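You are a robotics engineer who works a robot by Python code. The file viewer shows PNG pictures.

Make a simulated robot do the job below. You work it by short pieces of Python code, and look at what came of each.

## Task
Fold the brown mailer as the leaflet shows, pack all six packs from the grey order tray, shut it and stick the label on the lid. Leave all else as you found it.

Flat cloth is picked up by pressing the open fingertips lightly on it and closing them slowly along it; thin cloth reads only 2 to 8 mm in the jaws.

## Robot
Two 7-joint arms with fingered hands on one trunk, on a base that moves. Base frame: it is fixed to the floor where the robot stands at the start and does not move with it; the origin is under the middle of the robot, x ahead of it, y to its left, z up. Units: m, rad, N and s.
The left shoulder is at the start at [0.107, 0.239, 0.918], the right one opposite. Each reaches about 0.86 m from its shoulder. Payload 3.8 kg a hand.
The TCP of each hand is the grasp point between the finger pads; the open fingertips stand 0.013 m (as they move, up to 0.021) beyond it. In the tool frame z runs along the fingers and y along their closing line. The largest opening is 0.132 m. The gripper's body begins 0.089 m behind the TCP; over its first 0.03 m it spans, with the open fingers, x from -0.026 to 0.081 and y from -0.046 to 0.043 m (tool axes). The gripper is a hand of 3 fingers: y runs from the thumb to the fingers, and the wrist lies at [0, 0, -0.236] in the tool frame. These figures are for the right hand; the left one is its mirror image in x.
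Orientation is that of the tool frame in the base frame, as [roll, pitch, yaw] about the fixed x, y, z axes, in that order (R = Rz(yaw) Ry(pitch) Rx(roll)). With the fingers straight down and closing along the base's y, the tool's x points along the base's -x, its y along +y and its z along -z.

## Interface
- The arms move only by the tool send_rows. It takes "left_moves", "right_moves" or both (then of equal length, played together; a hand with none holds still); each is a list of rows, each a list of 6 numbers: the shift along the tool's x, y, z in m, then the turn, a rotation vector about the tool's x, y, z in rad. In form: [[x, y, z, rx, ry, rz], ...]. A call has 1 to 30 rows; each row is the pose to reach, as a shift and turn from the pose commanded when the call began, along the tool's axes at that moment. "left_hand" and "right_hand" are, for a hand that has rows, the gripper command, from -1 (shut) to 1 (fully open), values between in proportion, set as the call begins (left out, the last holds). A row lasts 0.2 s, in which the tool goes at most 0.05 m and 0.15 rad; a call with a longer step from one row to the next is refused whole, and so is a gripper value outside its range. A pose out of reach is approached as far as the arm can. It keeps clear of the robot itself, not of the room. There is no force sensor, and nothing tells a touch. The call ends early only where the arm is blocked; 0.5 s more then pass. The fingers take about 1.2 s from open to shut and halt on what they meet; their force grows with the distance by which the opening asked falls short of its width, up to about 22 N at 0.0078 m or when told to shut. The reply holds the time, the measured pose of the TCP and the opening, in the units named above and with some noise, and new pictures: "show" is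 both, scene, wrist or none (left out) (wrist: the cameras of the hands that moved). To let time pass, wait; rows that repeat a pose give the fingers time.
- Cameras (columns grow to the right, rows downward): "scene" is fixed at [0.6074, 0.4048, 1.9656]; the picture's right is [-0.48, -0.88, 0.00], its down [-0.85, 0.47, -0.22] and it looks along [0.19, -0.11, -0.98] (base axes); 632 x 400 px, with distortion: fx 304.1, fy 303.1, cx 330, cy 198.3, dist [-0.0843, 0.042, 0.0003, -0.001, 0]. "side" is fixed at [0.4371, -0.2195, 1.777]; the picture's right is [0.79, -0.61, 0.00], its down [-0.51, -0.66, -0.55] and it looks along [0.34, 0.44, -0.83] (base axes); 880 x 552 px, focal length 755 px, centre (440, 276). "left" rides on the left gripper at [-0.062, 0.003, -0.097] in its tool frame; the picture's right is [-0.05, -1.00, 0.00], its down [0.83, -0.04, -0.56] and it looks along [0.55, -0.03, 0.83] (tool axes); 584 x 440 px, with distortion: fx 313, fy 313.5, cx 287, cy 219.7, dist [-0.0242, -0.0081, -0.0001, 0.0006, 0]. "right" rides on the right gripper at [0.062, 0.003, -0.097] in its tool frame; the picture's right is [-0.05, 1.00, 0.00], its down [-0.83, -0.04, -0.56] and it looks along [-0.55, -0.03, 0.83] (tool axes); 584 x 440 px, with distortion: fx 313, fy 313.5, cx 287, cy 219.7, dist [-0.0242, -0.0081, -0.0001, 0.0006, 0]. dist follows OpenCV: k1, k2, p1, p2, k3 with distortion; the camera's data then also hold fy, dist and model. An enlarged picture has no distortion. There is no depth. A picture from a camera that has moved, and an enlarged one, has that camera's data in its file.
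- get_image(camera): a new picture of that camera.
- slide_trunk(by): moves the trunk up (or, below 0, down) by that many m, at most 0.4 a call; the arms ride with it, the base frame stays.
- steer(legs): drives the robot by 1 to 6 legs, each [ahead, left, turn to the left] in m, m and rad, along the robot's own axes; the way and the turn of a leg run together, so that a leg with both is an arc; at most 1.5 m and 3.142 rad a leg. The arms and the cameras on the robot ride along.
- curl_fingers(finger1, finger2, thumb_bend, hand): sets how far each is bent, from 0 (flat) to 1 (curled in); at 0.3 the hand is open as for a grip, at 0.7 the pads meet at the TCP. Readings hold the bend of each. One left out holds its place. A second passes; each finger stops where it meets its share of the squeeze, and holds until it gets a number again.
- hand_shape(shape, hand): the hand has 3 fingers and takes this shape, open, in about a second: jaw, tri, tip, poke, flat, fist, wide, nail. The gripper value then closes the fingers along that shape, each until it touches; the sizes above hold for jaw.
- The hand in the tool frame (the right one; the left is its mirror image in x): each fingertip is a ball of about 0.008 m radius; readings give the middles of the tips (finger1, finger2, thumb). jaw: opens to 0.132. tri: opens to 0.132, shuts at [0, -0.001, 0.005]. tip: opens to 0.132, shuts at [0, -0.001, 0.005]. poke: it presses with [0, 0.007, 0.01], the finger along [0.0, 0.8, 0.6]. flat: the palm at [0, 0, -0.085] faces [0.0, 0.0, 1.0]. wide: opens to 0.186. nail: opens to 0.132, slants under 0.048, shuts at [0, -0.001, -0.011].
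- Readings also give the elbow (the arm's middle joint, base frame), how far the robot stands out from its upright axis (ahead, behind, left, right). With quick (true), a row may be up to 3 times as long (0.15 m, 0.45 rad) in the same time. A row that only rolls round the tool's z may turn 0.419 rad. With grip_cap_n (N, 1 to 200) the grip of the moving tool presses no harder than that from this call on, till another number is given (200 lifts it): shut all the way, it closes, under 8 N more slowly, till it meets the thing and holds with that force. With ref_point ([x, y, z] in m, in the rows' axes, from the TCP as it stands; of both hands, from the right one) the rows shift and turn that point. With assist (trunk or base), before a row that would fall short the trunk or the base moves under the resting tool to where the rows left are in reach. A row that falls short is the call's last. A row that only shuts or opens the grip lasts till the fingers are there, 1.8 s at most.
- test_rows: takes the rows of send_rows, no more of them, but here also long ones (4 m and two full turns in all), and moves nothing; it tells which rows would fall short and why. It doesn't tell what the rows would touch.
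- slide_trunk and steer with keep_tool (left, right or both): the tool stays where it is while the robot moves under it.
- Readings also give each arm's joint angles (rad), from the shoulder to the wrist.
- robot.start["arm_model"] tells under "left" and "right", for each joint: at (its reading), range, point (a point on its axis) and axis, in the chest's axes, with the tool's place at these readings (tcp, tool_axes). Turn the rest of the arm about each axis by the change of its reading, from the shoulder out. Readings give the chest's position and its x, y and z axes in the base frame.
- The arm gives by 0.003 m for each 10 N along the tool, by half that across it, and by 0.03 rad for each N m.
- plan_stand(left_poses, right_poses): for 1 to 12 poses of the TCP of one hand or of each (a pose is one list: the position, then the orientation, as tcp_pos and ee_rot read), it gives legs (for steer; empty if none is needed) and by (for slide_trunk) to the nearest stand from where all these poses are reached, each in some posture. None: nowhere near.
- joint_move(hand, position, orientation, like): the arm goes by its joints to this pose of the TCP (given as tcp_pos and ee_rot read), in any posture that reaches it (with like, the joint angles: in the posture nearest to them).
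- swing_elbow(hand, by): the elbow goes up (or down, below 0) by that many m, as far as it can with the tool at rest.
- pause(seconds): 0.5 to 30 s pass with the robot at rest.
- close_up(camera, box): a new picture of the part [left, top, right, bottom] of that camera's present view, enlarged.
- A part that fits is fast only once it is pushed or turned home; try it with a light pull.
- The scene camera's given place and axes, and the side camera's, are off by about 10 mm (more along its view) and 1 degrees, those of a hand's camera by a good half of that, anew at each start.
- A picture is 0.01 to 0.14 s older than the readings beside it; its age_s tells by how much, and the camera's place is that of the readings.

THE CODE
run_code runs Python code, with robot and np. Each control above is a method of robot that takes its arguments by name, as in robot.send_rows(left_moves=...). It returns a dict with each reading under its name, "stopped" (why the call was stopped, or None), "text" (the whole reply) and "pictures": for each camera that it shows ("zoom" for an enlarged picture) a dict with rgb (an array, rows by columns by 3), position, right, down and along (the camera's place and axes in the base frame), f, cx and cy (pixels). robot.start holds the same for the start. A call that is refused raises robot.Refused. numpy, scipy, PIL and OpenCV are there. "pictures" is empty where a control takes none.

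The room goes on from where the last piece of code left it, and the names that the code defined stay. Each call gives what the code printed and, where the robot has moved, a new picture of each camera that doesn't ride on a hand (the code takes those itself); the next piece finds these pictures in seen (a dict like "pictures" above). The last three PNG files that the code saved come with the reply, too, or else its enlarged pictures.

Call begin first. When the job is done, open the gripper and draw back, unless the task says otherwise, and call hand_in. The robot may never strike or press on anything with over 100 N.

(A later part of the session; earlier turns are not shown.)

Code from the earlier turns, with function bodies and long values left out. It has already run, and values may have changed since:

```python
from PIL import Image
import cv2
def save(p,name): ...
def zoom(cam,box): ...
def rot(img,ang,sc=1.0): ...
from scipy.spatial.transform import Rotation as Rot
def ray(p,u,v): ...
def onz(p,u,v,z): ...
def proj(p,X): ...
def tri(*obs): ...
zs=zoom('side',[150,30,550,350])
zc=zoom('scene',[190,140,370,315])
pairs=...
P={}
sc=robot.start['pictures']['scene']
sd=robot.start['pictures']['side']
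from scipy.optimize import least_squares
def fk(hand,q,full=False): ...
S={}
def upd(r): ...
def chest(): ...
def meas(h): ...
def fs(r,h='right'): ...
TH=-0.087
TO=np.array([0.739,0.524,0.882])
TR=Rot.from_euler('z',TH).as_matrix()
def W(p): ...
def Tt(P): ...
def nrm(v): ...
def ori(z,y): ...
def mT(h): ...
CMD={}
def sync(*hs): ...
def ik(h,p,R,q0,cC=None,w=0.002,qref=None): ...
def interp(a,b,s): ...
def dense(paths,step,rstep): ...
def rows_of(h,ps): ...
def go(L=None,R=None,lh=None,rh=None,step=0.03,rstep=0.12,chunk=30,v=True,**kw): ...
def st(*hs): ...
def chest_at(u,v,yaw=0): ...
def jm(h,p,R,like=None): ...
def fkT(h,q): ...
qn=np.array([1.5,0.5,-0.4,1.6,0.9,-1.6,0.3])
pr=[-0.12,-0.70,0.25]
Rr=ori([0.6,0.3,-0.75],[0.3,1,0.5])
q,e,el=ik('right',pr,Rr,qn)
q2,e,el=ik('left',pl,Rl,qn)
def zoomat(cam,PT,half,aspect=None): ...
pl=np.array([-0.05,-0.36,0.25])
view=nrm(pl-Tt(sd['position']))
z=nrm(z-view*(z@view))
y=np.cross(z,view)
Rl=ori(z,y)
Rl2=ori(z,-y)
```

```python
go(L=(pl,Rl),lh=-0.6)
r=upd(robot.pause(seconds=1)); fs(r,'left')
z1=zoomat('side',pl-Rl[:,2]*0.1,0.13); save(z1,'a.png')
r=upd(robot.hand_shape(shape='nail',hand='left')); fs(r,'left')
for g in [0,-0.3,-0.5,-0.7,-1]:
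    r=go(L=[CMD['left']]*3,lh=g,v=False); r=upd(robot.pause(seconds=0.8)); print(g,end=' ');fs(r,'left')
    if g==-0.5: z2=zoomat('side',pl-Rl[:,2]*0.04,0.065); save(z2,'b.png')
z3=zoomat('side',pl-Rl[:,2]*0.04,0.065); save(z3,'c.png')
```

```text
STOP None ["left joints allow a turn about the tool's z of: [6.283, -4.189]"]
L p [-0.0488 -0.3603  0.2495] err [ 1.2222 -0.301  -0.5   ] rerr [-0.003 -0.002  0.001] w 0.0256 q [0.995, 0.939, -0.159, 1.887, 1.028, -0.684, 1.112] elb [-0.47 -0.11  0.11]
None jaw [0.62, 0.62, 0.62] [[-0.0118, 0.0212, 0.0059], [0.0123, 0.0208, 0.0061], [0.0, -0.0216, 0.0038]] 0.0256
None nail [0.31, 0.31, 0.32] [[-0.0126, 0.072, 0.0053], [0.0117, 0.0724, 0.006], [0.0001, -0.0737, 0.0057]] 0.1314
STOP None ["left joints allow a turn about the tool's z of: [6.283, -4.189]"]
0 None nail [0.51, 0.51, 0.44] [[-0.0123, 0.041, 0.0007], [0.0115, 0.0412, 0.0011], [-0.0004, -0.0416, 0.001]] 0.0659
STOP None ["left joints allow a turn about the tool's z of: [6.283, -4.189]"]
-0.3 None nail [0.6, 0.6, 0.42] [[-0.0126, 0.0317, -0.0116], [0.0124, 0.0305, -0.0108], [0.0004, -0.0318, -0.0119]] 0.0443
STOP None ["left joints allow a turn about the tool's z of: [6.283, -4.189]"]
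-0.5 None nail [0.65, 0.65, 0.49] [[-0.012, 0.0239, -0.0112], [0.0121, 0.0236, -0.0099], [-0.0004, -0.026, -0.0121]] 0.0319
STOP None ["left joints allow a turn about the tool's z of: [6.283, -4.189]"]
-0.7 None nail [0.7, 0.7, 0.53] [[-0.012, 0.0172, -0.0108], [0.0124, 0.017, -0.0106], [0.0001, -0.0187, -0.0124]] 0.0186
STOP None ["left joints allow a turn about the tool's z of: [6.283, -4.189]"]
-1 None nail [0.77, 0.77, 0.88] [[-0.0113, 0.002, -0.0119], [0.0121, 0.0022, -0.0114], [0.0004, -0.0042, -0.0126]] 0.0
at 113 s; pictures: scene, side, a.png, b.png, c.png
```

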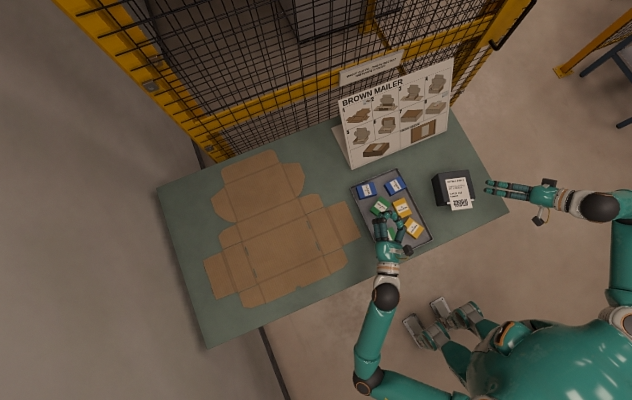

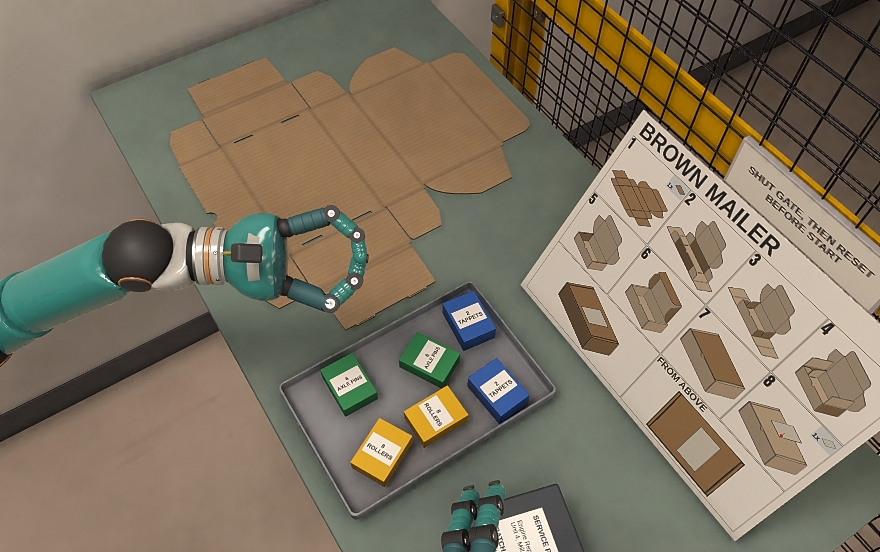

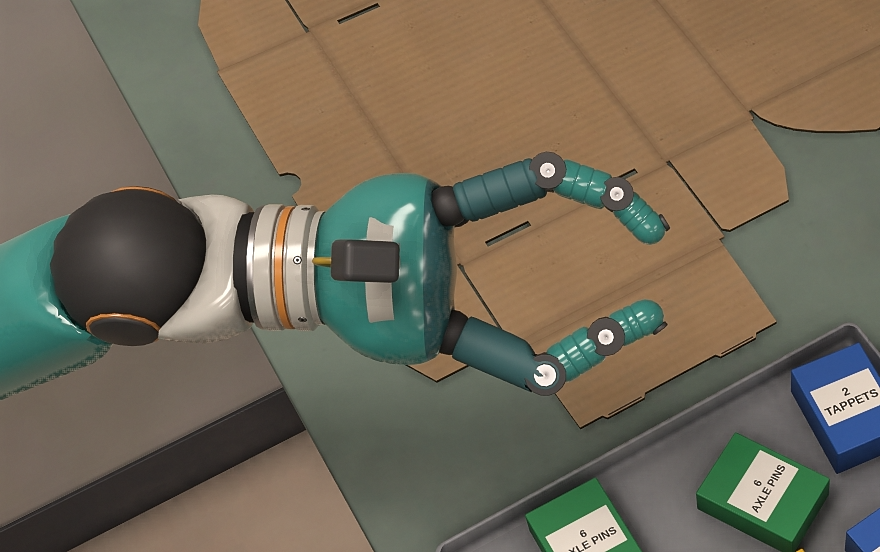

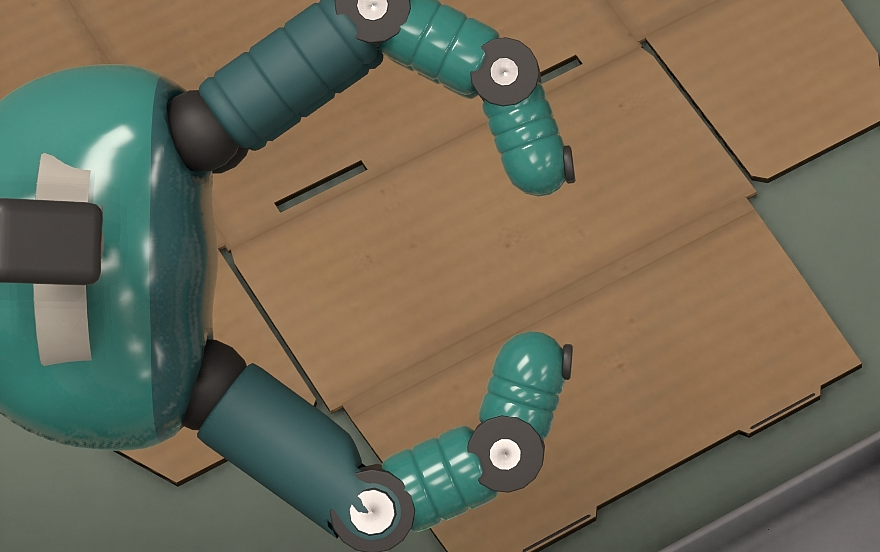

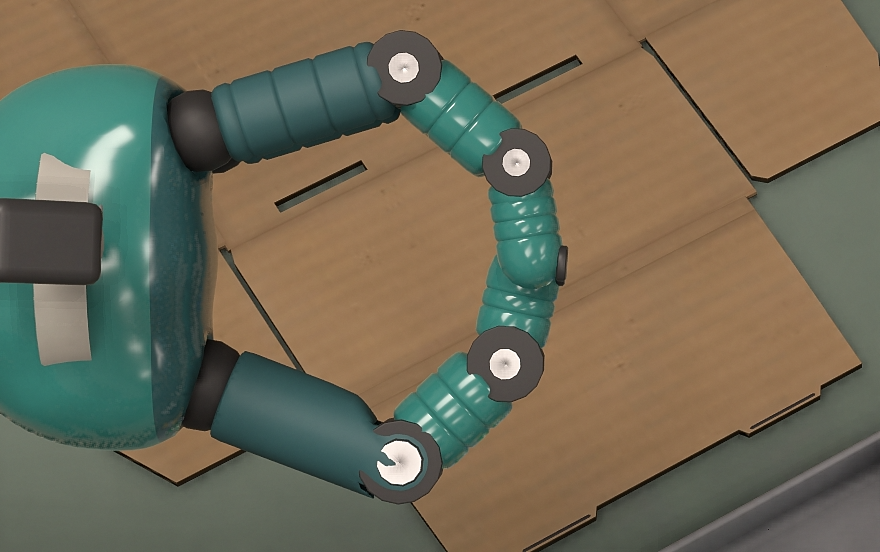

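```python
import re
def go(L=None,R=None,lh=None,rh=None,step=0.03,rstep=0.12,chunk=30,v=True,**kw):
    paths={}
    if L is not None: paths['left']=L if isinstance(L,list) else [L]
    if R is not None: paths['right']=R if isinstance(R,list) else [R]
    D=dense(paths,step,rstep); n=len(next(iter(D.values())))
    for i in range(0,n,chunk):
        a=dict(kw)
        for h in D: a[h+'_moves']=rows_of(h,D[h][i:i+chunk])
        if i==0:
            if lh is not None: a['left_hand']=lh
            if rh is not None: a['right_hand']=rh
        r=upd(robot.send_rows(**a))
        for h in D: CMD[h]=D[h][i:i+chunk][-1]
        extra=[l for l in r['text'].split('\n') if l and not l.startswith(('t:','left_','right_','trunk travel','robot x','stands out','chest ')) and 'joints allow a turn' not in l]
        if r['stopped'] or extra:
            print('NOTE',r['stopped'],extra)
            if r['stopped']:
                st(); raise RuntimeError('stopped')
        if Tt(S['left_elbow'])[1]>0.30: print('WARN elbow',Tt(S['left_elbow']))
    if v: st(*D)
    return r
for k,a,b in [('leafBL',(520,287),(352,170)),('leafTL',(643,110),(338,100)),('leafBR',(735,541),(447,131)),('trayBL',(472,283),(350,187)),('trayFL',(279,386),(384,262)),('trayFR',(354,518),(432,240)),('trayBR',(556,390),(397,167))]:
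    X,e=tri((sd,*a),(sc,*b)); print(k,Tt(X),e)
for k in P: print(k,Tt(P[k]))
for uv in [(207,349),(155,189),(510,211),(451,110)]: print('table',Tt(onz(sc,*uv,0.882)))
```

```text
leafBL [ 0.1674 -0.3482  0.0024] [0.0009, 0.0009]
leafTL [ 0.315  -0.3504  0.2652] [0.0011, 0.0011]
leafBR [ 0.1685 -0.7615 -0.0023] [0.0035, 0.0035]
trayBL [ 0.1091 -0.3121  0.0138] [0.0001, 0.0001]
trayFL [-0.1845 -0.3075  0.0113] [0.0011, 0.0011]
trayFR [-0.1858 -0.5016 -0.0011] [0.0001, 0.0001]
trayBR [ 0.1081 -0.5042  0.0141] [0.0001, 0.0001]
FL [-0.0803  0.1235  0.0044]
BL [0.0807 0.1236 0.0041]
BR [ 0.0804 -0.1232  0.0018]
FR [-0.0802 -0.1223  0.0009]
lidL [0.1526 0.1141 0.0072]
lidR [ 0.1527 -0.1173  0.0038]
rollRF [-0.0718 -0.2732 -0.003 ]
rollRB [ 0.0719 -0.274  -0.    ]
rollLF [-0.0719  0.2743  0.0064]
rollLB [0.0724 0.2725 0.0078]
wingR [ 0.2734 -0.1786  0.0044]
wingL [0.2744 0.1723 0.0085]
table [-0.2059  0.3604 -0.    ]
table [ 0.4035  0.3575 -0.    ]
table [-0.2133 -0.8218 -0.    ]
table [ 0.2381 -0.819  -0.    ]
at 113 s; pictures: none, as the robot has not moved
```

```python
r=upd(robot.hand_shape(shape='jaw',hand='left'))
go(L=([-0.14,-0.40,0.25],ori([0.6,-0.3,-0.75],[0.3,-1,0.5])))
def base():
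    x,y,h=S['robot x, y, heading']; p=Tt([x,y,0]); return np.array([p[0],p[1],h-TH])
def drive(u,v,yaw=0,**kw):
    b=base(); d=np.array([u,v])-b[:2]; c,s=np.cos(b[2]),np.sin(b[2])
    legs=[]; turn=yaw-b[2]
    if abs(turn)>0.01:
        legs.append([0,0,float(turn)]); c,s=np.cos(yaw),np.sin(yaw)
    if np.linalg.norm(d)>0.004: legs.append([float(c*d[0]+s*d[1]),float(-s*d[0]+c*d[1]),0])
    r=upd(robot.steer(legs=legs,**kw)); print('stopped',r['stopped'],'base',base(),S['stands out'])
    kt=kw.get('keep_tool')
    for h in('left','right'):
        if kt not in(h,'both'): sync(h)
    st(); return r
r=drive(-0.55,-0.24)
```

```text
L p [-0.1396 -0.3999  0.2492] err [ 0.4231  0.0595 -0.8   ] rerr [ 0.003 -0.006 -0.001] w 0.1311 q [1.642, 1.173, -0.613, 1.93, 1.396, -1.463, -0.159] elb [-0.42 -0.11  0.28]
stopped None base [-0.5491 -0.2382 -0.001 ] [0.604, 0.28, 0.528, 0.528]
L p [ 0.0191 -0.101   0.2501] err [0. 0. 0.] rerr [0. 0. 0.] w 0.1311 q [1.641, 1.173, -0.611, 1.929, 1.396, -1.463, -0.157] elb [-0.24  0.21  0.27]
R p [ 0.0116 -0.4014  0.2501] err [0. 0. 0.] rerr [0. 0. 0.] w 0.1321 q [1.595, 1.166, -0.534, 1.997, 1.302, -1.587, 0.01] elb [-0.24 -0.69  0.27]
at 124 s; pictures: scene, side
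```

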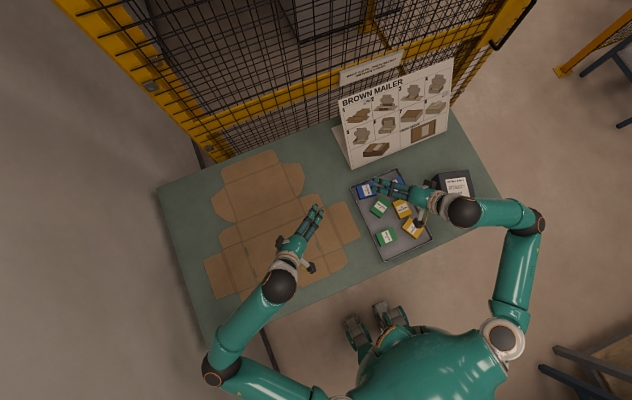

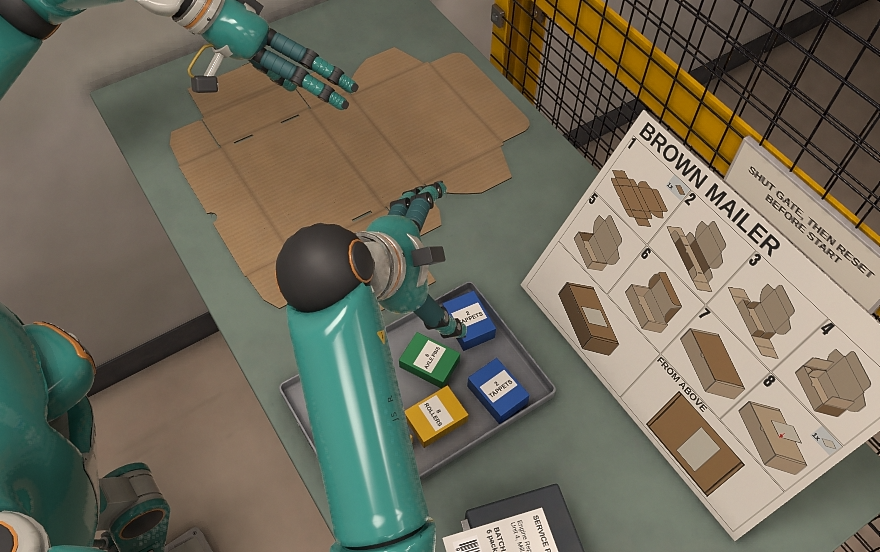

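```python
def img(cam): return robot.get_image(camera=cam)['pictures'][cam]
def mark(p,pts,col=(255,0,0),im=None,r=3):
    im=p['rgb'].copy() if im is None else im
    for u,v in proj(p,np.array([W(x) for x in pts])): cv2.circle(im,(int(round(u)),int(round(v))),r,col,-1)
    return im
out=[]
for h,sx in(('left',-1),('right',1)):
    p,R=mT(h); z=zoomat('side',p-R[:,2]*0.1,0.13)
    im=mark(z,[p+R@[sx*0.062,0.003,-0.097]]); im=mark(z,[p,p+R@[0,0,-0.236]],(0,0,255),im); out.append(im)
Image.fromarray(np.vstack(out)).save('a.png')
Image.fromarray(np.hstack([img('left')['rgb'],img('right')['rgb']])).save('b.png')
```

```text
at 124 s; pictures: a.png, b.png
```

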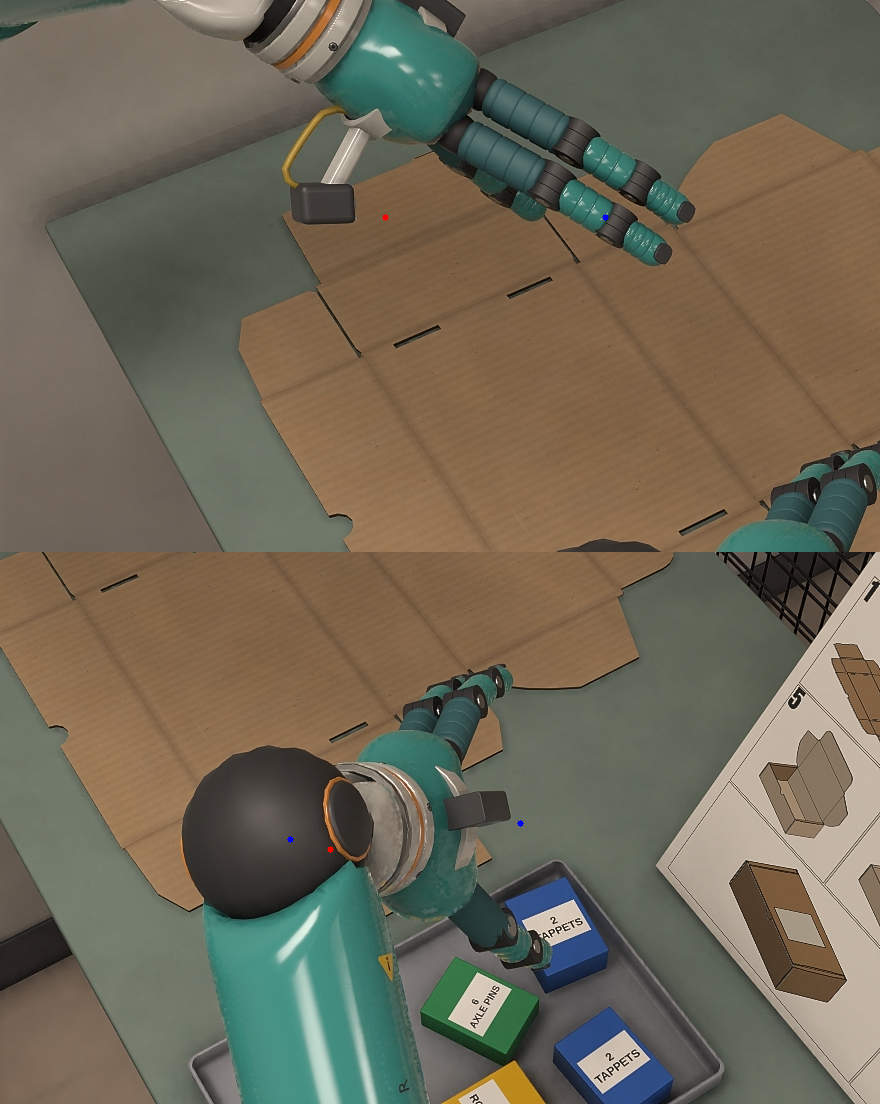

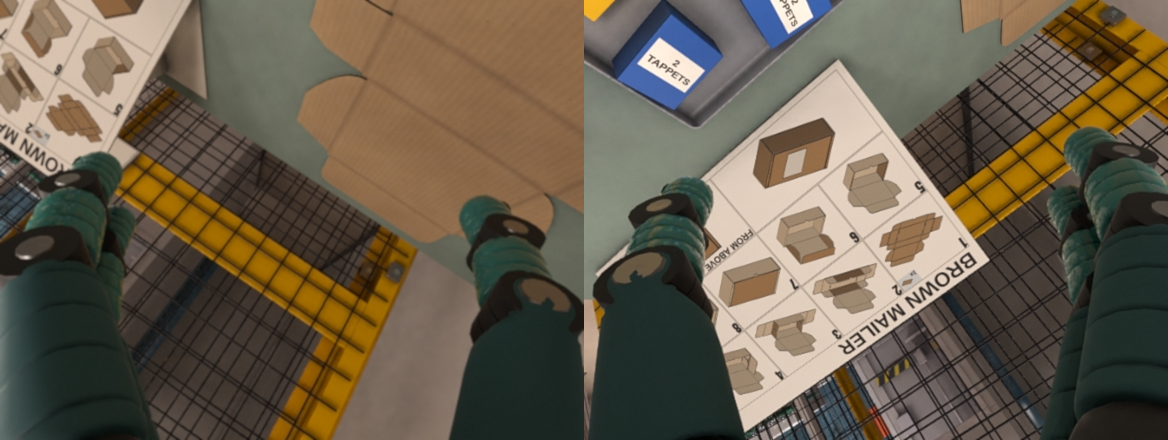

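```python
def camlook(h,campos,target,ydir):
    # tool pose so that the camera at campos looks at target, tool y about ydir
    sx=1 if h=='right' else -1
    a=nrm(np.array(target,float)-campos); y=np.array(ydir,float); y=nrm(y-a*(y@a)); x=np.cross(y,a)
    ang=np.arctan2(0.55,0.83)*sx
    z=a*np.cos(ang)+x*np.sin(ang); R=ori(z,y)
    return np.array(campos,float)-R@[sx*0.062,0.003,-0.097],R
def chk(h,pose,q=None):
    q,e,el=ik(h,pose[0],pose[1],np.array(S[h+'_joint angles']) if q is None else q); print(h,pose[0],'z',pose[1][:,2],np.round(q,2),round(e,4),np.round(el,2)); return q
Lp=[camlook('left',[-0.16,-0.02,0.30],[0.05,0,0],[0,-1,0]),camlook('left',[-0.10,0.02,0.22],[0.0,-0.05,0],[0.7,-1,0]),camlook('left',[-0.03,-0.05,0.33],[0.05,-0.03,0],[-0.5,-1,0]),camlook('left',[0,0.05,0.25],[0.0,-0.05,0],[1,-0.2,0])]
Rp=[camlook('right',[-0.16,-0.15,0.30],[0.05,-0.05,0],[0,1,0]),camlook('right',[-0.08,-0.25,0.22],[0.0,-0.05,0],[-0.9,1,0]),camlook('right',[0,-0.2,0.3],[0.05,-0.1,0],[0.3,1,0]),camlook('right',[0.0,-0.3,0.25],[0.0,-0.05,0],[-1,0.3,0])]
for p in Lp: chk('left',p)
for p in Rp: chk('right',p)
```

```text
left [-0.0957 -0.0107  0.2049] z [ 0.0248  0.0455 -0.9987] [ 1.81  1.23 -0.82  1.86  1.83 -2.01 -0.43] 0.0 [-0.24  0.21  0.32]
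left [-0.0571 -0.0108  0.1177] z [-0.1133 -0.5431 -0.832 ] [ 1.26  1.23 -0.49  1.62  1.99 -1.67 -0.42] 0.0 [-0.28  0.25  0.21]
left [-0.0034 -0.0397  0.2184] z [-0.2894  0.2917 -0.9117] [ 2.37  0.75 -1.86  0.95  2.11 -2.01 -1.39] 0.0002 [-0.19  0.04  0.41]
left [-0.0033  0.006   0.1436] z [-0.1009 -0.8138 -0.5723] [ 1.25  1.14 -0.43  1.24  2.18 -1.68  0.25] 0.0 [-0.26  0.23  0.19]
right [-0.0974 -0.1226  0.2073] z [ 0.0086  0.2196 -0.9756] [ 1.99  0.36 -0.78  1.39  1.56 -1.86 -0.26] 0.0 [-0.16 -0.43  0.29]
right [-0.0488 -0.1779  0.1358] z [-0.0919  0.2639 -0.9602] [ 1.79  0.47 -0.78  1.36  1.55 -1.8  -1.24] 0.0001 [-0.15 -0.48  0.24]
right [ 0.0154 -0.1662  0.191 ] z [-0.3978  0.4188 -0.8163] [ 2.13  0.2  -0.73  0.2   1.69 -1.95 -0.76] 0.0098 [-0.18 -0.37  0.32]
right [ 0.0025 -0.2204  0.1669] z [-0.1146  0.2073 -0.9715] [ 1.89  0.47 -0.76  1.07  1.53 -1.92 -1.95] 0.0001 [-0.15 -0.47  0.27]
at 124 s; pictures: none, as the robot has not moved
```

```python
views=[('side',zs),('scene',zc)]
Lpark=(np.array([-0.12,0.02,0.28]),ori([0.5,-0.3,-0.8],[0.3,-1,0.5]))
Rpark=(np.array([-0.06,-0.42,0.25]),ori([0.5,0.3,-0.8],[0.3,1,0.5]))
upd(robot.hand_shape(shape='wide',hand='left'));upd(robot.hand_shape(shape='wide',hand='right'))
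go(R=Rpark)
for p in [Lp[0],Lp[1],Lp[3]]:
    go(L=p,chunk=8); upd(robot.pause(seconds=0.6)); views.append(('left',img('left')))
go(L=[(np.array([-0.05,0.08,0.25]),Lp[3][1]),(np.array([-0.12,0.08,0.28]),Lpark[1])],chunk=8)
for p in [Rp[0],Rp[1],Rp[3]]:
    go(R=p,chunk=8); upd(robot.pause(seconds=0.6)); views.append(('right',img('right')))
Image.fromarray(np.vstack([np.hstack([v[1]['rgb'] for v in views[2:5]]),np.hstack([v[1]['rgb'] for v in views[5:8]])])).save('a.png')
```

```text
R p [-0.0614 -0.4221  0.2495] err [-1.3533 -2.1275 -0.5   ] rerr [ 0.002 -0.003 -0.003] w 0.186 q [1.518, 1.295, -0.393, 2.119, 1.567, -1.627, -0.024] elb [-0.27 -0.73  0.27]
L p [-0.0973 -0.0115  0.2067] err [-1.5309 -0.768   1.8127] rerr [0.004 0.001 0.003] w 0.1859 q [1.915, 1.278, -0.974, 1.854, 1.871, -1.929, -0.449] elb [-0.25  0.21  0.33]
L p [-0.0566 -0.0121  0.1194] err [ 0.5334 -1.2997  1.7489] rerr [-0.002 -0.001  0.008] w 0.1859 q [1.548, 1.417, -0.984, 1.632, 2.21, -1.443, -0.545] elb [-0.29  0.26  0.28]
L p [-0.0041  0.0052  0.1459] err [-0.7681 -0.8601  2.2836] rerr [ 0.001 -0.001 -0.001] w 0.1859 q [1.557, 1.354, -1.063, 1.253, 2.567, -1.475, 0.044] elb [-0.27  0.25  0.26]
L p [-0.1209  0.077   0.2798] err [-0.9464 -3.0179 -0.2   ] rerr [-0.003 -0.001 -0.001] w 0.1859 q [1.705, 2.059, -0.799, 2.11, 2.108, -1.239, -0.546] elb [-0.48  0.3   0.37]
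R p [-0.0969 -0.126   0.2071] err [ 0.5059 -3.4264 -0.1963] rerr [-0.    -0.001  0.001] w 0.186 q [2.04, 0.426, -0.892, 1.396, 1.656, -1.773, -0.271] elb [-0.16 -0.45  0.31]
R p [-0.0487 -0.1799  0.1359] err [ 0.1371 -2.0117  0.0955] rerr [-0.001  0.002 -0.006] w 0.186 q [1.833, 0.513, -0.867, 1.361, 1.627, -1.737, -1.244] elb [-0.15 -0.49  0.25]
R p [ 0.0036 -0.225   0.1678] err [ 1.0266 -4.6802  0.9455] rerr [ 0.    -0.002  0.001] w 0.186 q [1.934, 0.506, -0.862, 1.058, 1.623, -1.862, -1.967] elb [-0.16 -0.48  0.29]
at 148 s; pictures: scene, side, a.png
```

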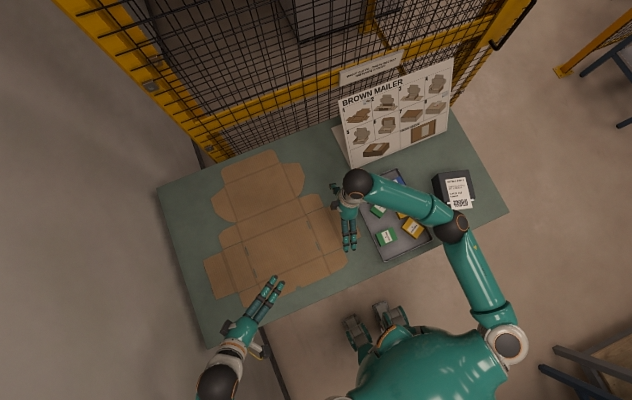

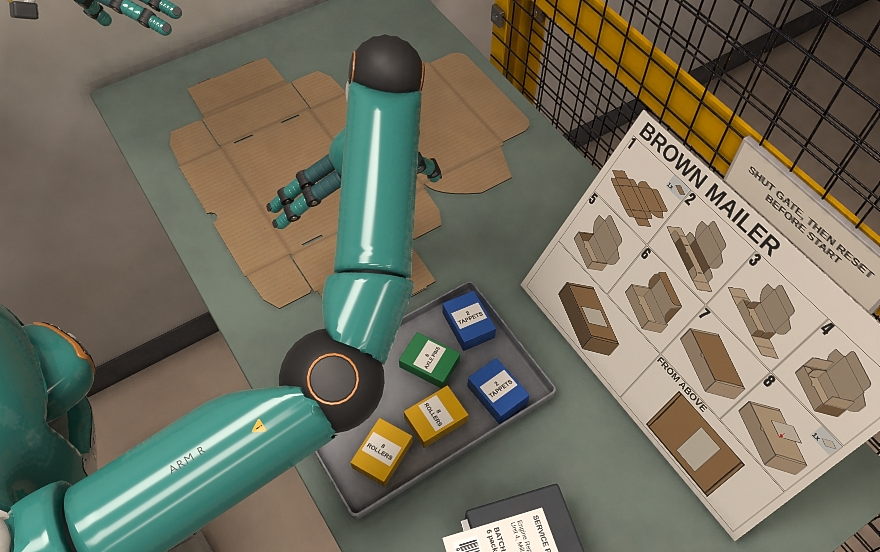

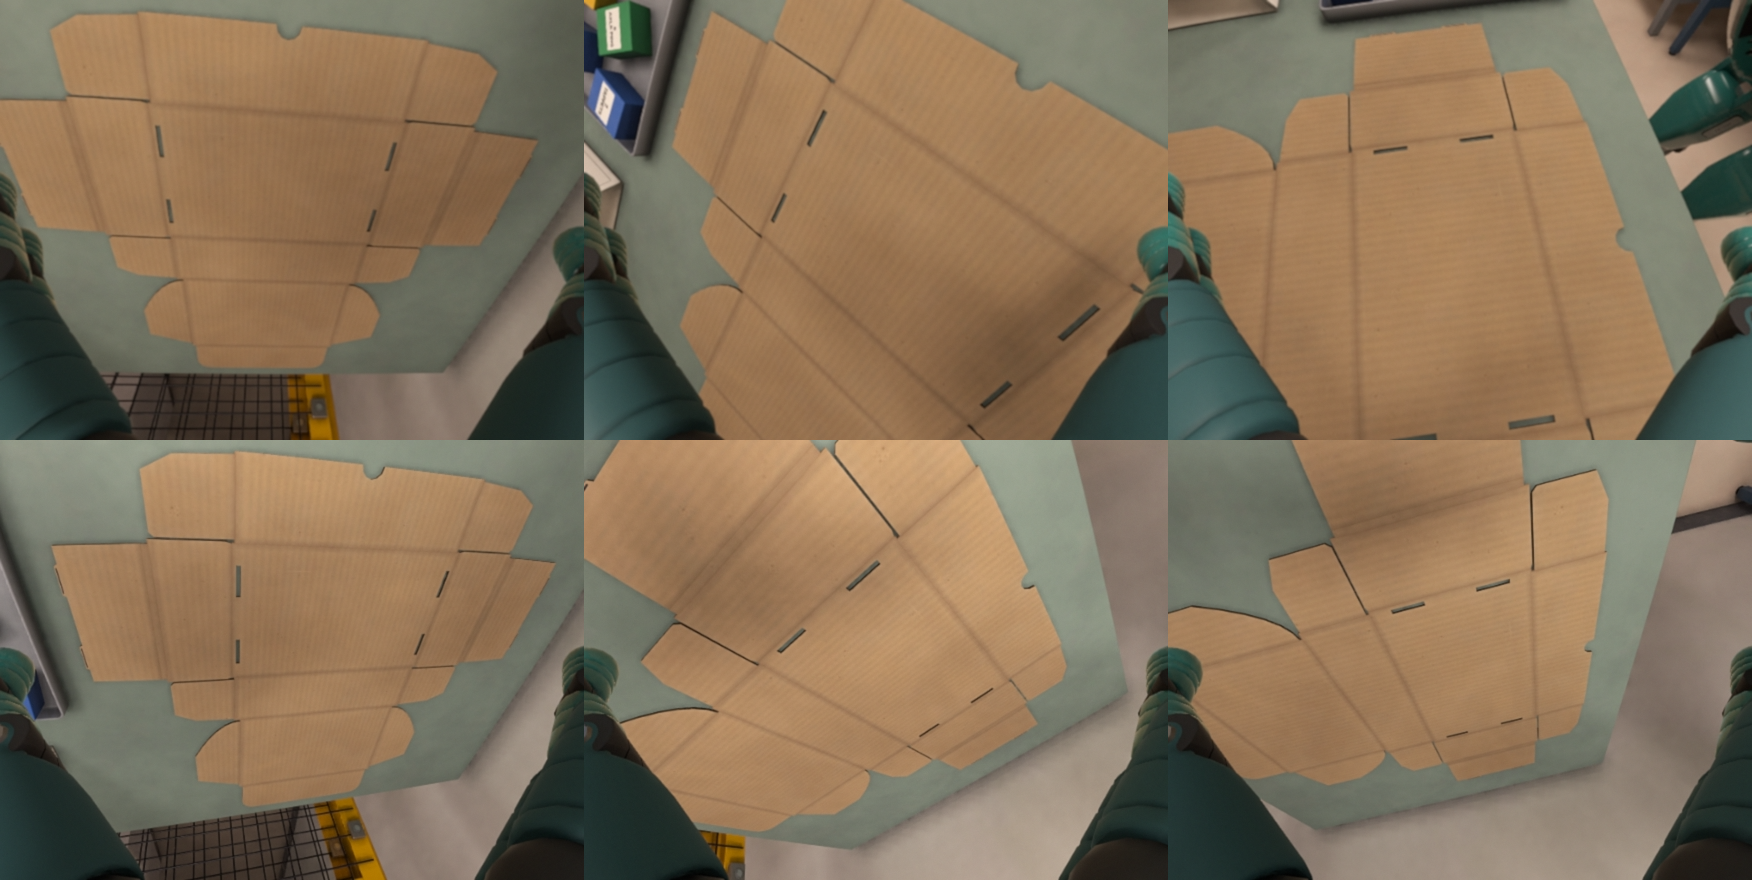

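```python
from scipy import ndimage as ndi
def brown(rgb):
    f=cv2.GaussianBlur(rgb.astype(np.float32),(0,0),0.7)
    return (f[...,0]-f[...,1])/(f[...,0]+f[...,1]+1), f
def blankmask(p):
    b,f=brown(p['rgb']); u,v=proj(p,W([0,0,0]))[0].astype(int)
    bb=np.median(b[v-15:v+15,u-15:u+15]); th=bb-0.065
    m=(b>th)&(f.sum(2)>0.55*np.median(f[v-15:v+15,u-15:u+15].sum(2)))
    lab,n=ndi.label(m); m=lab==lab[v,u]
    return m
def outline(p):
    m=blankmask(p); M=cv2.resize(cv2.GaussianBlur(m.astype(np.float32),(0,0),0.7),None,fx=3,fy=3,interpolation=cv2.INTER_LINEAR)>0.5
    cs,_=cv2.findContours(M.astype(np.uint8),cv2.RETR_LIST,cv2.CHAIN_APPROX_NONE)
    pts=np.vstack([c[:,0] for c in cs if len(c)>60]).astype(float); pts=(pts+0.5)/3-0.5
    H,Wd=m.shape; ok=(pts[:,0]>3)&(pts[:,0]<Wd-4)&(pts[:,1]>3)&(pts[:,1]<H-4)
    return pts[ok][::8]
def nxy(p,uv):
    K=np.array([[p['f'],0,p['cx']],[0,p.get('fy',p['f']),p['cy']],[0,0,1]])
    d=np.array(p['dist'],float) if p.get('dist') is not None else np.zeros(5)
    return cv2.undistortPoints(np.array(uv,float).reshape(-1,1,2),K,d)[:,0]
def corr(p,c):
    A=np.stack([p['right'],p['down'],p['along']],1); U,_,Vt=np.linalg.svd(A); A=U@Vt
    q=dict(p); q['position']=np.array(p['position'])+A@c[:3]; A2=A@Rot.from_rotvec(c[3:]).as_matrix()
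    q['right'],q['down'],q['along']=A2.T; return q
def bp(p,xy,z):
    d=p['along']+xy[:,:1]*p['right']+xy[:,1:]*p['down']
    return p['position']+d*((z-p['position'][2])/d[:,2:])
mref=blankmask(zs); sdf=ndi.distance_transform_edt(~mref)-ndi.distance_transform_edt(mref); sdf=sdf-0.5*np.sign(sdf); sdf=cv2.GaussianBlur(sdf,(0,0),0.7)
OL=[nxy(p,outline(p)) for c,p in views]
cams=['side','scene','left','right']
def res(x,sel=None,raw=False):
    cs={c:x[6*i:6*i+6] for i,c in enumerate(cams)}; z0=x[24]; ps=corr(zs,cs['side']); out=[]
    for j,((c,p),xy) in enumerate(zip(views,OL)):
        if j==0: continue
        q=corr(p,cs[c]); 
        if j>=2: q=corr(q,x[25+6*(j-2):31+6*(j-2)])
        X=bp(q,xy if sel is None else xy[sel[j]],z0); uv=proj(ps,X)
        out.append(ndi.map_coordinates(sdf,[uv[:,1],uv[:,0]],order=1,mode='nearest')*0.8)
    if raw: return out
    pr=np.r_[[x[i]/[0.01,0.017,0.005,0.01][(i//12)*2+((i%6)//3)] for i in range(24)],x[25:]/np.tile([0.0007]*3+[0.002]*3,6)]
    o=np.concatenate(out); o=np.sign(o)*np.sqrt(2*SC**2*np.log1p((o/SC)**2/2))
    return np.r_[o*0.3,pr]
x=np.zeros(61); x[24]=0.885
for SC in [15,5,1.5,0.8]:
    s=least_squares(res,x,x_scale=0.01,max_nfev=25,diff_step=None); x=s.x
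    print(SC,s.cost,[round(float(np.median(abs(o))),2) for o in res(x,raw=True)],x[24])
print(x[:24].reshape(4,6),x[25:].reshape(6,6))
CAL={c:x[6*i:6*i+6].copy() for i,c in enumerate(cams)}; Z0=x[24]
```

```text
15 5875.579829144266 [0.29, 0.47, 1.4, 1.67, 0.44, 1.22, 1.45] 0.884556423046409
5 1767.724076222931 [0.21, 0.26, 0.63, 0.5, 0.24, 0.4, 0.48] 0.8837272056906578
1.5 319.95862049454814 [0.21, 0.22, 0.3, 0.31, 0.24, 0.22, 0.23] 0.8834792435704814
0.8 128.0067432123617 [0.21, 0.22, 0.3, 0.31, 0.24, 0.22, 0.23] 0.8835073791081279
[[ 0.0027 -0.0034 -0.004  -0.008   0.0069  0.0018]
 [-0.0013 -0.0012 -0.0059  0.0055  0.0085 -0.0051]
 [-0.0033  0.0004 -0.0031 -0.0022  0.003   0.0006]
 [-0.0018  0.0068  0.0035 -0.0077 -0.0099  0.005 ]] [[-0.0003  0.0001  0.0005  0.001  -0.0005 -0.0004]
 [ 0.0002 -0.0003 -0.0004 -0.      0.0004  0.0004]
 [ 0.0001  0.0002 -0.0001 -0.001   0.0002  0.0001]
 [-0.      0.0001  0.0002  0.     -0.0006 -0.0006]
 [-0.     -0.0001 -0.0001 -0.0002  0.0006  0.0009]
 [ 0.      0.0002 -0.0001 -0.0002 -0.0004 -0.0001]]
at 148 s; pictures: none, as the robot has not moved
```

```python
def img(cam):
    p=corr(robot.get_image(camera=cam)['pictures'][cam],CAL[cam]); p['cam']=cam; return p
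def zoom(cam,box):
    p=corr(robot.close_up(camera=cam,box=box)['pictures']['zoom'],CAL[cam]); p['cam']=cam; return p
FIX={c:corr(robot.start['pictures'][c],CAL[c]) for c in('side','scene')}
def zoomat(cam,PT,half):
    p=FIX[cam] if cam in FIX else img(cam)
    P=W(PT); u,v=proj(p,P)[0]; d=(P-p['position'])@p['along']; hh=half*p['f']/d
    H,Wd=p['rgb'].shape[:2]; hw=hh*Wd/H
    hw=min(hw,Wd/2); hh=min(hh,H/2)
    u=np.clip(u,hw,Wd-hw); v=np.clip(v,hh,H-hh)
    return zoom(cam,[int(u-hw),int(v-hh),int(u+hw),int(v+hh)])
def Wn(X): return TO+np.array(X,float)@TR.T
def topview(p,z,u0,u1,v0,v1,res=0.0005,grid=0.02):
    us=np.arange(u1,u0,-res); vs=np.arange(v1,v0,-res); U,V=np.meshgrid(us,vs,indexing='ij')
    uv=proj(p,Wn(np.stack([U.ravel(),V.ravel(),np.full(U.size,z)],1))).reshape(*U.shape,2).astype(np.float32)
    im=cv2.remap(p['rgb'],uv[...,0],uv[...,1],cv2.INTER_CUBIC)
    if grid:
        ov=im.copy()
        for k in range(int(np.ceil(u0/grid)),int(u1/grid)+1):
            y=int(round((u1-k*grid)/res)); cv2.line(ov,(0,y),(im.shape[1],y),(255,255,255),1); cv2.putText(im,'%d'%round(k*grid*1000),(0,y-2),0,0.4,(255,255,0),1)
        for k in range(int(np.ceil(v0/grid)),int(v1/grid)+1):
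            xx=int(round((v1-k*grid)/res)); cv2.line(ov,(xx,0),(xx,im.shape[0]),(255,255,255),1); cv2.putText(im,'%d'%round(k*grid*1000),(xx+1,10),0,0.35,(255,255,0),1)
        im=cv2.addWeighted(im,0.8,ov,0.2,0)
    return im
zsc=corr(zs,CAL['side'])
im=topview(zsc,Z0-TO[2],-0.24,0.40,-0.34,0.38); Image.fromarray(im).save('a.png')
for k,(a,b) in pairs.items(): print(k,Tt(onz(zsc,*a,Z0)))
```

```text
FL [-0.074   0.1135  0.0015]
BL [0.0872 0.1122 0.0015]
BR [ 0.0863 -0.1345  0.0015]
FR [-0.0737 -0.1334  0.0015]
lidL [0.1603 0.1055 0.0015]
lidR [ 0.159  -0.1275  0.0015]
rollRF [-0.0668 -0.2855  0.0015]
rollRB [ 0.0773 -0.2854  0.0015]
rollLF [-0.0646  0.2649  0.0015]
rollLB [0.0804 0.2639 0.0015]
wingR [ 0.2798 -0.1888  0.0015]
wingL [0.2833 0.1639 0.0015]
at 148 s; pictures: a.png
```

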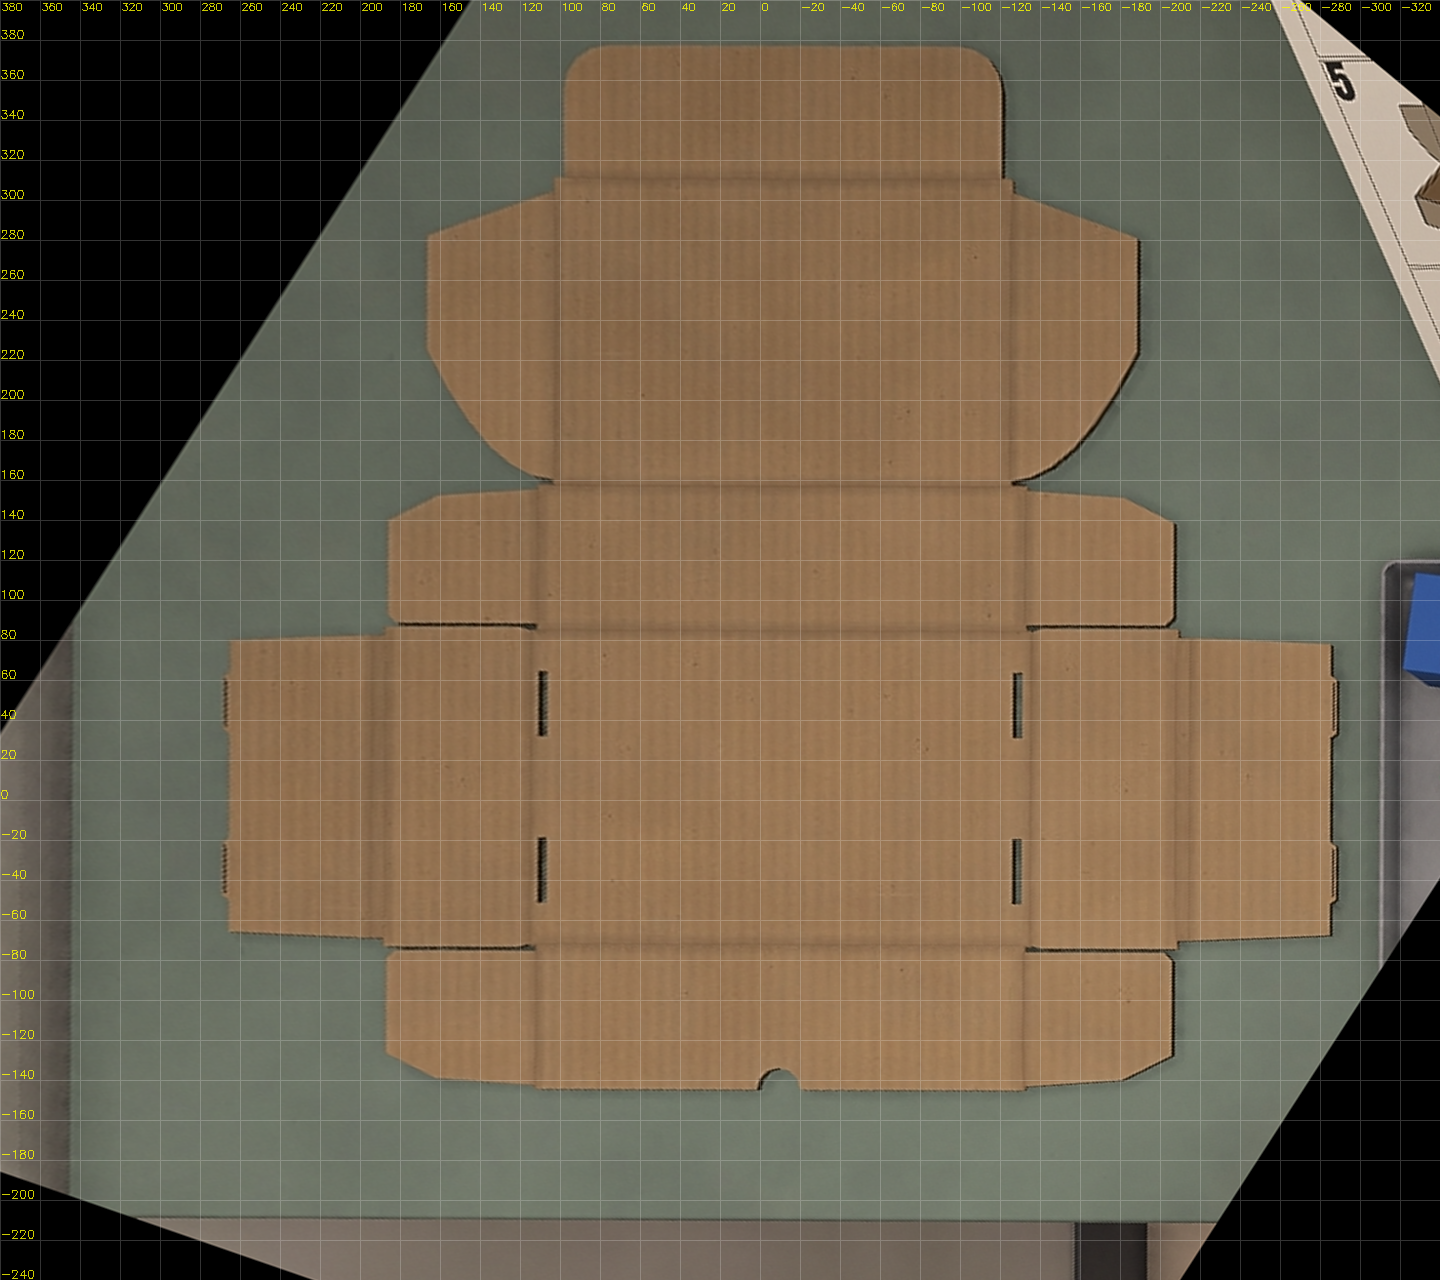

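```python
for uv in [(105,372),(215,322),(112,385),(218,335)]: print('base',Tt(onz(FIX['side'],*uv,0.0)),Tt(onz(FIX['side'],*uv,0.08)))
go(L=(np.array([-0.05,0.05,0.28]),Lpark[1]))
pr=np.array([0.02,-0.2,0.25]); view=nrm(pr-Tt(FIX['side']['position']))
z=nrm([0.8,0.3,0]); z=nrm(z-view*(z@view)); y=np.cross(z,view); Rr=ori(z,y); chk('right',(pr,Rr)); Rr2=ori(z,-y); chk('right',(pr,Rr2))
```

```text
base [-0.4885  0.4182 -0.882 ] [-0.477  0.365 -0.802]
base [-0.1884  0.4013 -0.882 ] [-0.1904  0.3488 -0.802 ]
base [-0.486   0.3729 -0.882 ] [-0.4747  0.3217 -0.802 ]
base [-0.198   0.3601 -0.882 ] [-0.1996  0.3094 -0.802 ]
L p [-0.0504  0.0502  0.28  ] err [-0.3536  0.2147 -0.    ] rerr [-0.002  0.002  0.   ] w 0.1859 q [1.707, 1.749, -0.759, 1.944, 1.901, -1.342, -0.436] elb [-0.38  0.29  0.35]
right [ 0.02 -0.2   0.25] z [0.9145 0.0512 0.4013] [ 1.42  0.44 -1.14  1.93 -0.82 -1.54  0.46] 0.0001 [-0.19 -0.51  0.11]
right [ 0.02 -0.2   0.25] z [0.9145 0.0512 0.4013] [ 2.33  0.4  -2.09  1.93  0.03 -1.97 -1.71] 0.0 [-0.18 -0.42  0.37]
at 150 s; pictures: scene, side
```

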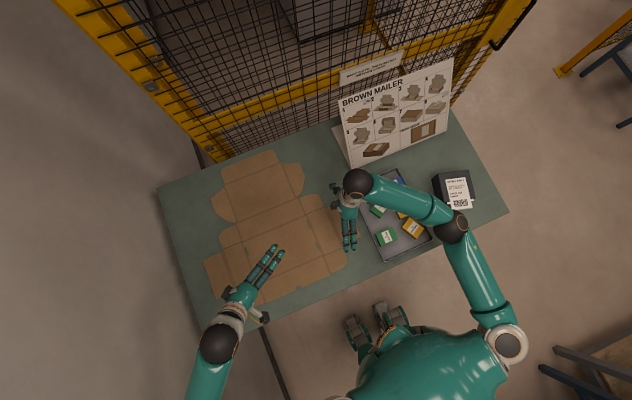

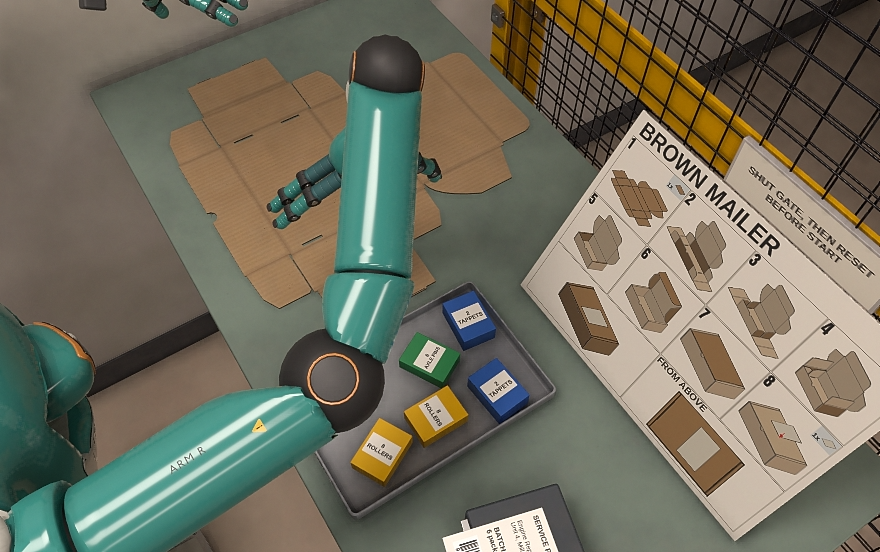

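```python
go(L=(np.array([-0.02,0.03,0.26]),Lpark[1]))
r=upd(robot.swing_elbow(hand='left',by=-0.08)); st('left')
pr=np.array([0.03,-0.2,0.18]); view=nrm(pr-Tt(FIX['side']['position']))
z=nrm([0.8,-0.05,0]); z=nrm(z-view*(z@view)); y=np.cross(z,view); Rr=ori(z,y); chk('right',(pr,Rr)); print(Rr)
pr=np.array([0.1,-0.25,0.25]); view=nrm(pr-Tt(FIX['side']['position']))
z=nrm([0.8,-0.05,0]); z=nrm(z-view*(z@view)); y=np.cross(z,view); Rr=ori(z,y); chk('right',(pr,Rr)); print(Rr)
```

```text
L p [-0.0207  0.0296  0.2626] err [-0.6516 -0.3824  2.6   ] rerr [-0.002  0.002  0.   ] w 0.1859 q [1.7, 1.634, -0.787, 1.908, 1.801, -1.328, -0.393] elb [-0.35  0.28  0.34]
L p [-0.0211  0.0297  0.2626] err [-1.0588 -0.3175  2.6   ] rerr [-0.002  0.002  0.   ] w 0.1859 q [1.36, 1.365, -0.216, 1.888, 1.599, -1.651, -0.353] elb [-0.3   0.26  0.26]
right [ 0.03 -0.2   0.18] z [ 0.9599 -0.2104  0.1854] [ 1.55  0.3  -1.27  1.73 -0.59 -1.92  0.57] 0.0001 [-0.18 -0.45  0.13]
[[ 0.2762  0.0485  0.9599]
 [ 0.595   0.7757 -0.2104]
 [-0.7548  0.6293  0.1854]]
right [ 0.1  -0.25  0.25] z [ 0.9268 -0.2722  0.2586] [ 1.63  0.42 -1.16  1.64 -0.55 -1.76  0.57] 0.0001 [-0.17 -0.48  0.17]
[[ 0.3724  0.0481  0.9268]
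 [ 0.5781  0.7692 -0.2722]
 [-0.726   0.6372  0.2586]]
at 152 s; pictures: scene, side
```

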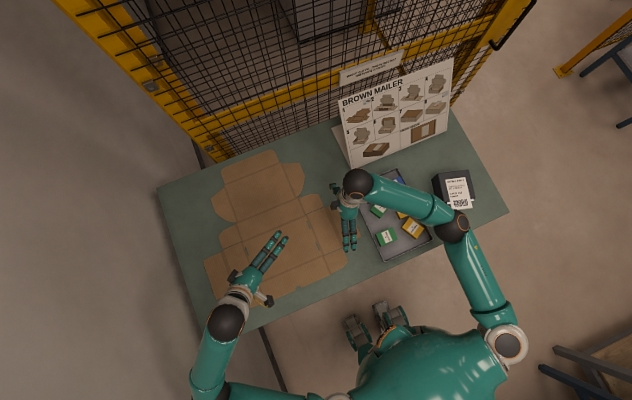

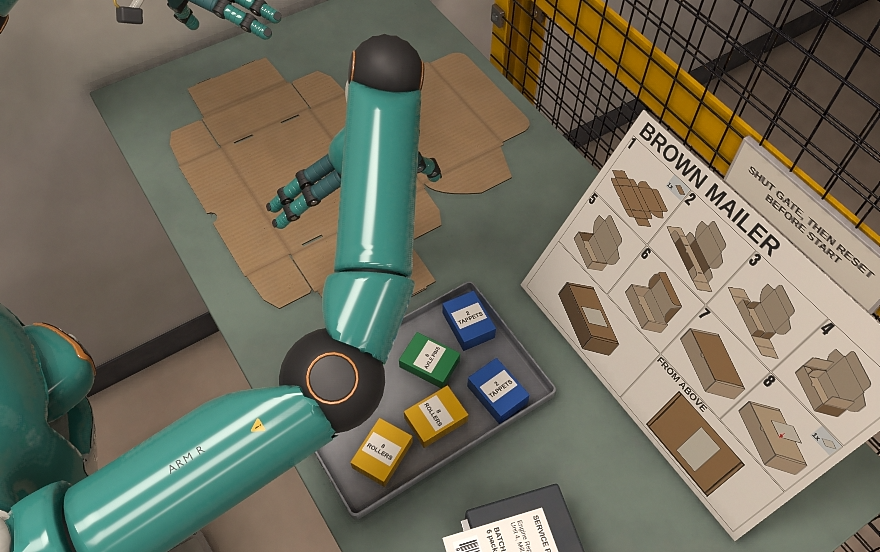

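```python
go(R=Rpark)
pl=np.array([0.06,-0.14,0.2]); view=nrm(pl-Tt(FIX['side']['position']))
z=nrm([0.75,-0.6,0]); z=nrm(z-view*(z@view)); y=np.cross(z,view); Rl=ori(z,y); chk('left',(pl,Rl))
upd(robot.hand_shape(shape='jaw',hand='left'))
go(L=(pl,Rl),chunk=8)
def toolview(cam,h,x=-0.02,res=0.0004):
    p,R=mT(h); z=zoomat(cam,p-R[:,2]*0.045,0.12)
    ys=np.arange(0.12,-0.12,-res); zz=np.arange(-0.11,0.03,res); Y,Z=np.meshgrid(ys,zz,indexing='ij')
    X=p+np.stack([np.full(Y.size,x),Y.ravel(),Z.ravel()],1)@R.T
    uv=proj(z,Wn(X)).reshape(*Y.shape,2).astype(np.float32); im=cv2.remap(z['rgb'],uv[...,0],uv[...,1],cv2.INTER_CUBIC)
    ov=im.copy()
    for k in range(-5,2): cv2.line(ov,(int((k*0.02+0.11)/res),0),(int((k*0.02+0.11)/res),600),(255,255,255),1)
    for k in range(-6,7): cv2.line(ov,(0,int((0.12-k*0.02)/res)),(400,int((0.12-k*0.02)/res)),(255,255,255),1)
    im=cv2.addWeighted(im,0.75,ov,0.25,0)
    for t in S[h+'_fingertips']: cv2.circle(im,(int((t[2]+0.11)/res),int((0.12-t[1])/res)),2,(255,0,0),-1)
    return im
ims=[]
for f,t in [(0.3,0.3),(0.5,0.5),(0.68,0.68),(0.8,0.0),(0.9,0.0),(0.0,0.0),(0.0,0.8),(0.0,0.9)]:
    upd(robot.curl_fingers(finger1=f,finger2=f,thumb_bend=t,hand='left')); r=upd(robot.pause(seconds=3)); fs(r,'left')
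    ims.append(toolview('side','left'))
Image.fromarray(np.vstack([np.hstack(ims[:4]),np.hstack(ims[4:])])).save('a.png')
```

```text
R p [-0.0607 -0.4235  0.2475] err [-0.7335 -3.4788 -2.5   ] rerr [ 0.003 -0.001 -0.002] w 0.186 q [1.625, 1.422, -0.588, 2.129, 1.634, -1.471, -0.031] elb [-0.3  -0.74  0.31]
left [ 0.06 -0.14  0.2 ] z [ 0.8418 -0.5265 -0.1192] [ 0.88  0.28  0.07  2.14  0.57 -1.17  0.75] 0.0001 [-0.3   0.05 -0.02]
L p [ 0.0588 -0.1393  0.202 ] err [-1.1724  0.6846  2.    ] rerr [ 0.004  0.003 -0.003] w 0.132 q [0.899, 0.621, -0.141, 2.15, 0.576, -0.986, 1.101] elb [-0.29  0.14  0.03]
None fingers [0.3, 0.3, 0.27] [[-0.0118, 0.074, 0.0061], [0.0121, 0.075, 0.0053], [-0.0003, -0.0748, 0.0046]] 0.1337
None fingers [0.5, 0.5, 0.5] [[-0.0118, 0.0416, 0.005], [0.0124, 0.0413, 0.0041], [-0.0003, -0.0426, 0.0045]] 0.0689
None fingers [0.68, 0.68, 0.67] [[-0.0117, 0.0107, 0.0064], [0.0123, 0.0119, 0.0051], [0.0004, -0.0127, 0.0043]] 0.0108
None fingers [0.8, 0.8, 0.01] [[-0.0115, -0.0085, -0.0085], [0.0119, -0.0081, -0.0081], [-0.0004, -0.0951, -0.0088]] 0.0737
None fingers [0.9, 0.9, 0.02] [[-0.0121, -0.0187, -0.0259], [0.0117, -0.019, -0.0261], [-0.0004, -0.0951, -0.0088]] 0.0648
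None fingers [0.01, 0.02, 0.0] [[-0.0122, 0.1029, -0.0137], [0.0118, 0.1, -0.0104], [-0.0003, -0.0946, -0.0094]] 0.1836
None fingers [0.01, 0.0, 0.19] [[-0.0122, 0.1029, -0.0137], [0.0119, 0.1042, -0.0129], [-0.0002, -0.028, 0.015]] 0.12
None fingers [0.01, 0.0, 0.9] [[-0.0122, 0.1029, -0.0137], [0.0119, 0.1042, -0.0129], [0.0, 0.02, -0.0202]] 0.0691
at 193 s; pictures: scene, side, a.png
```

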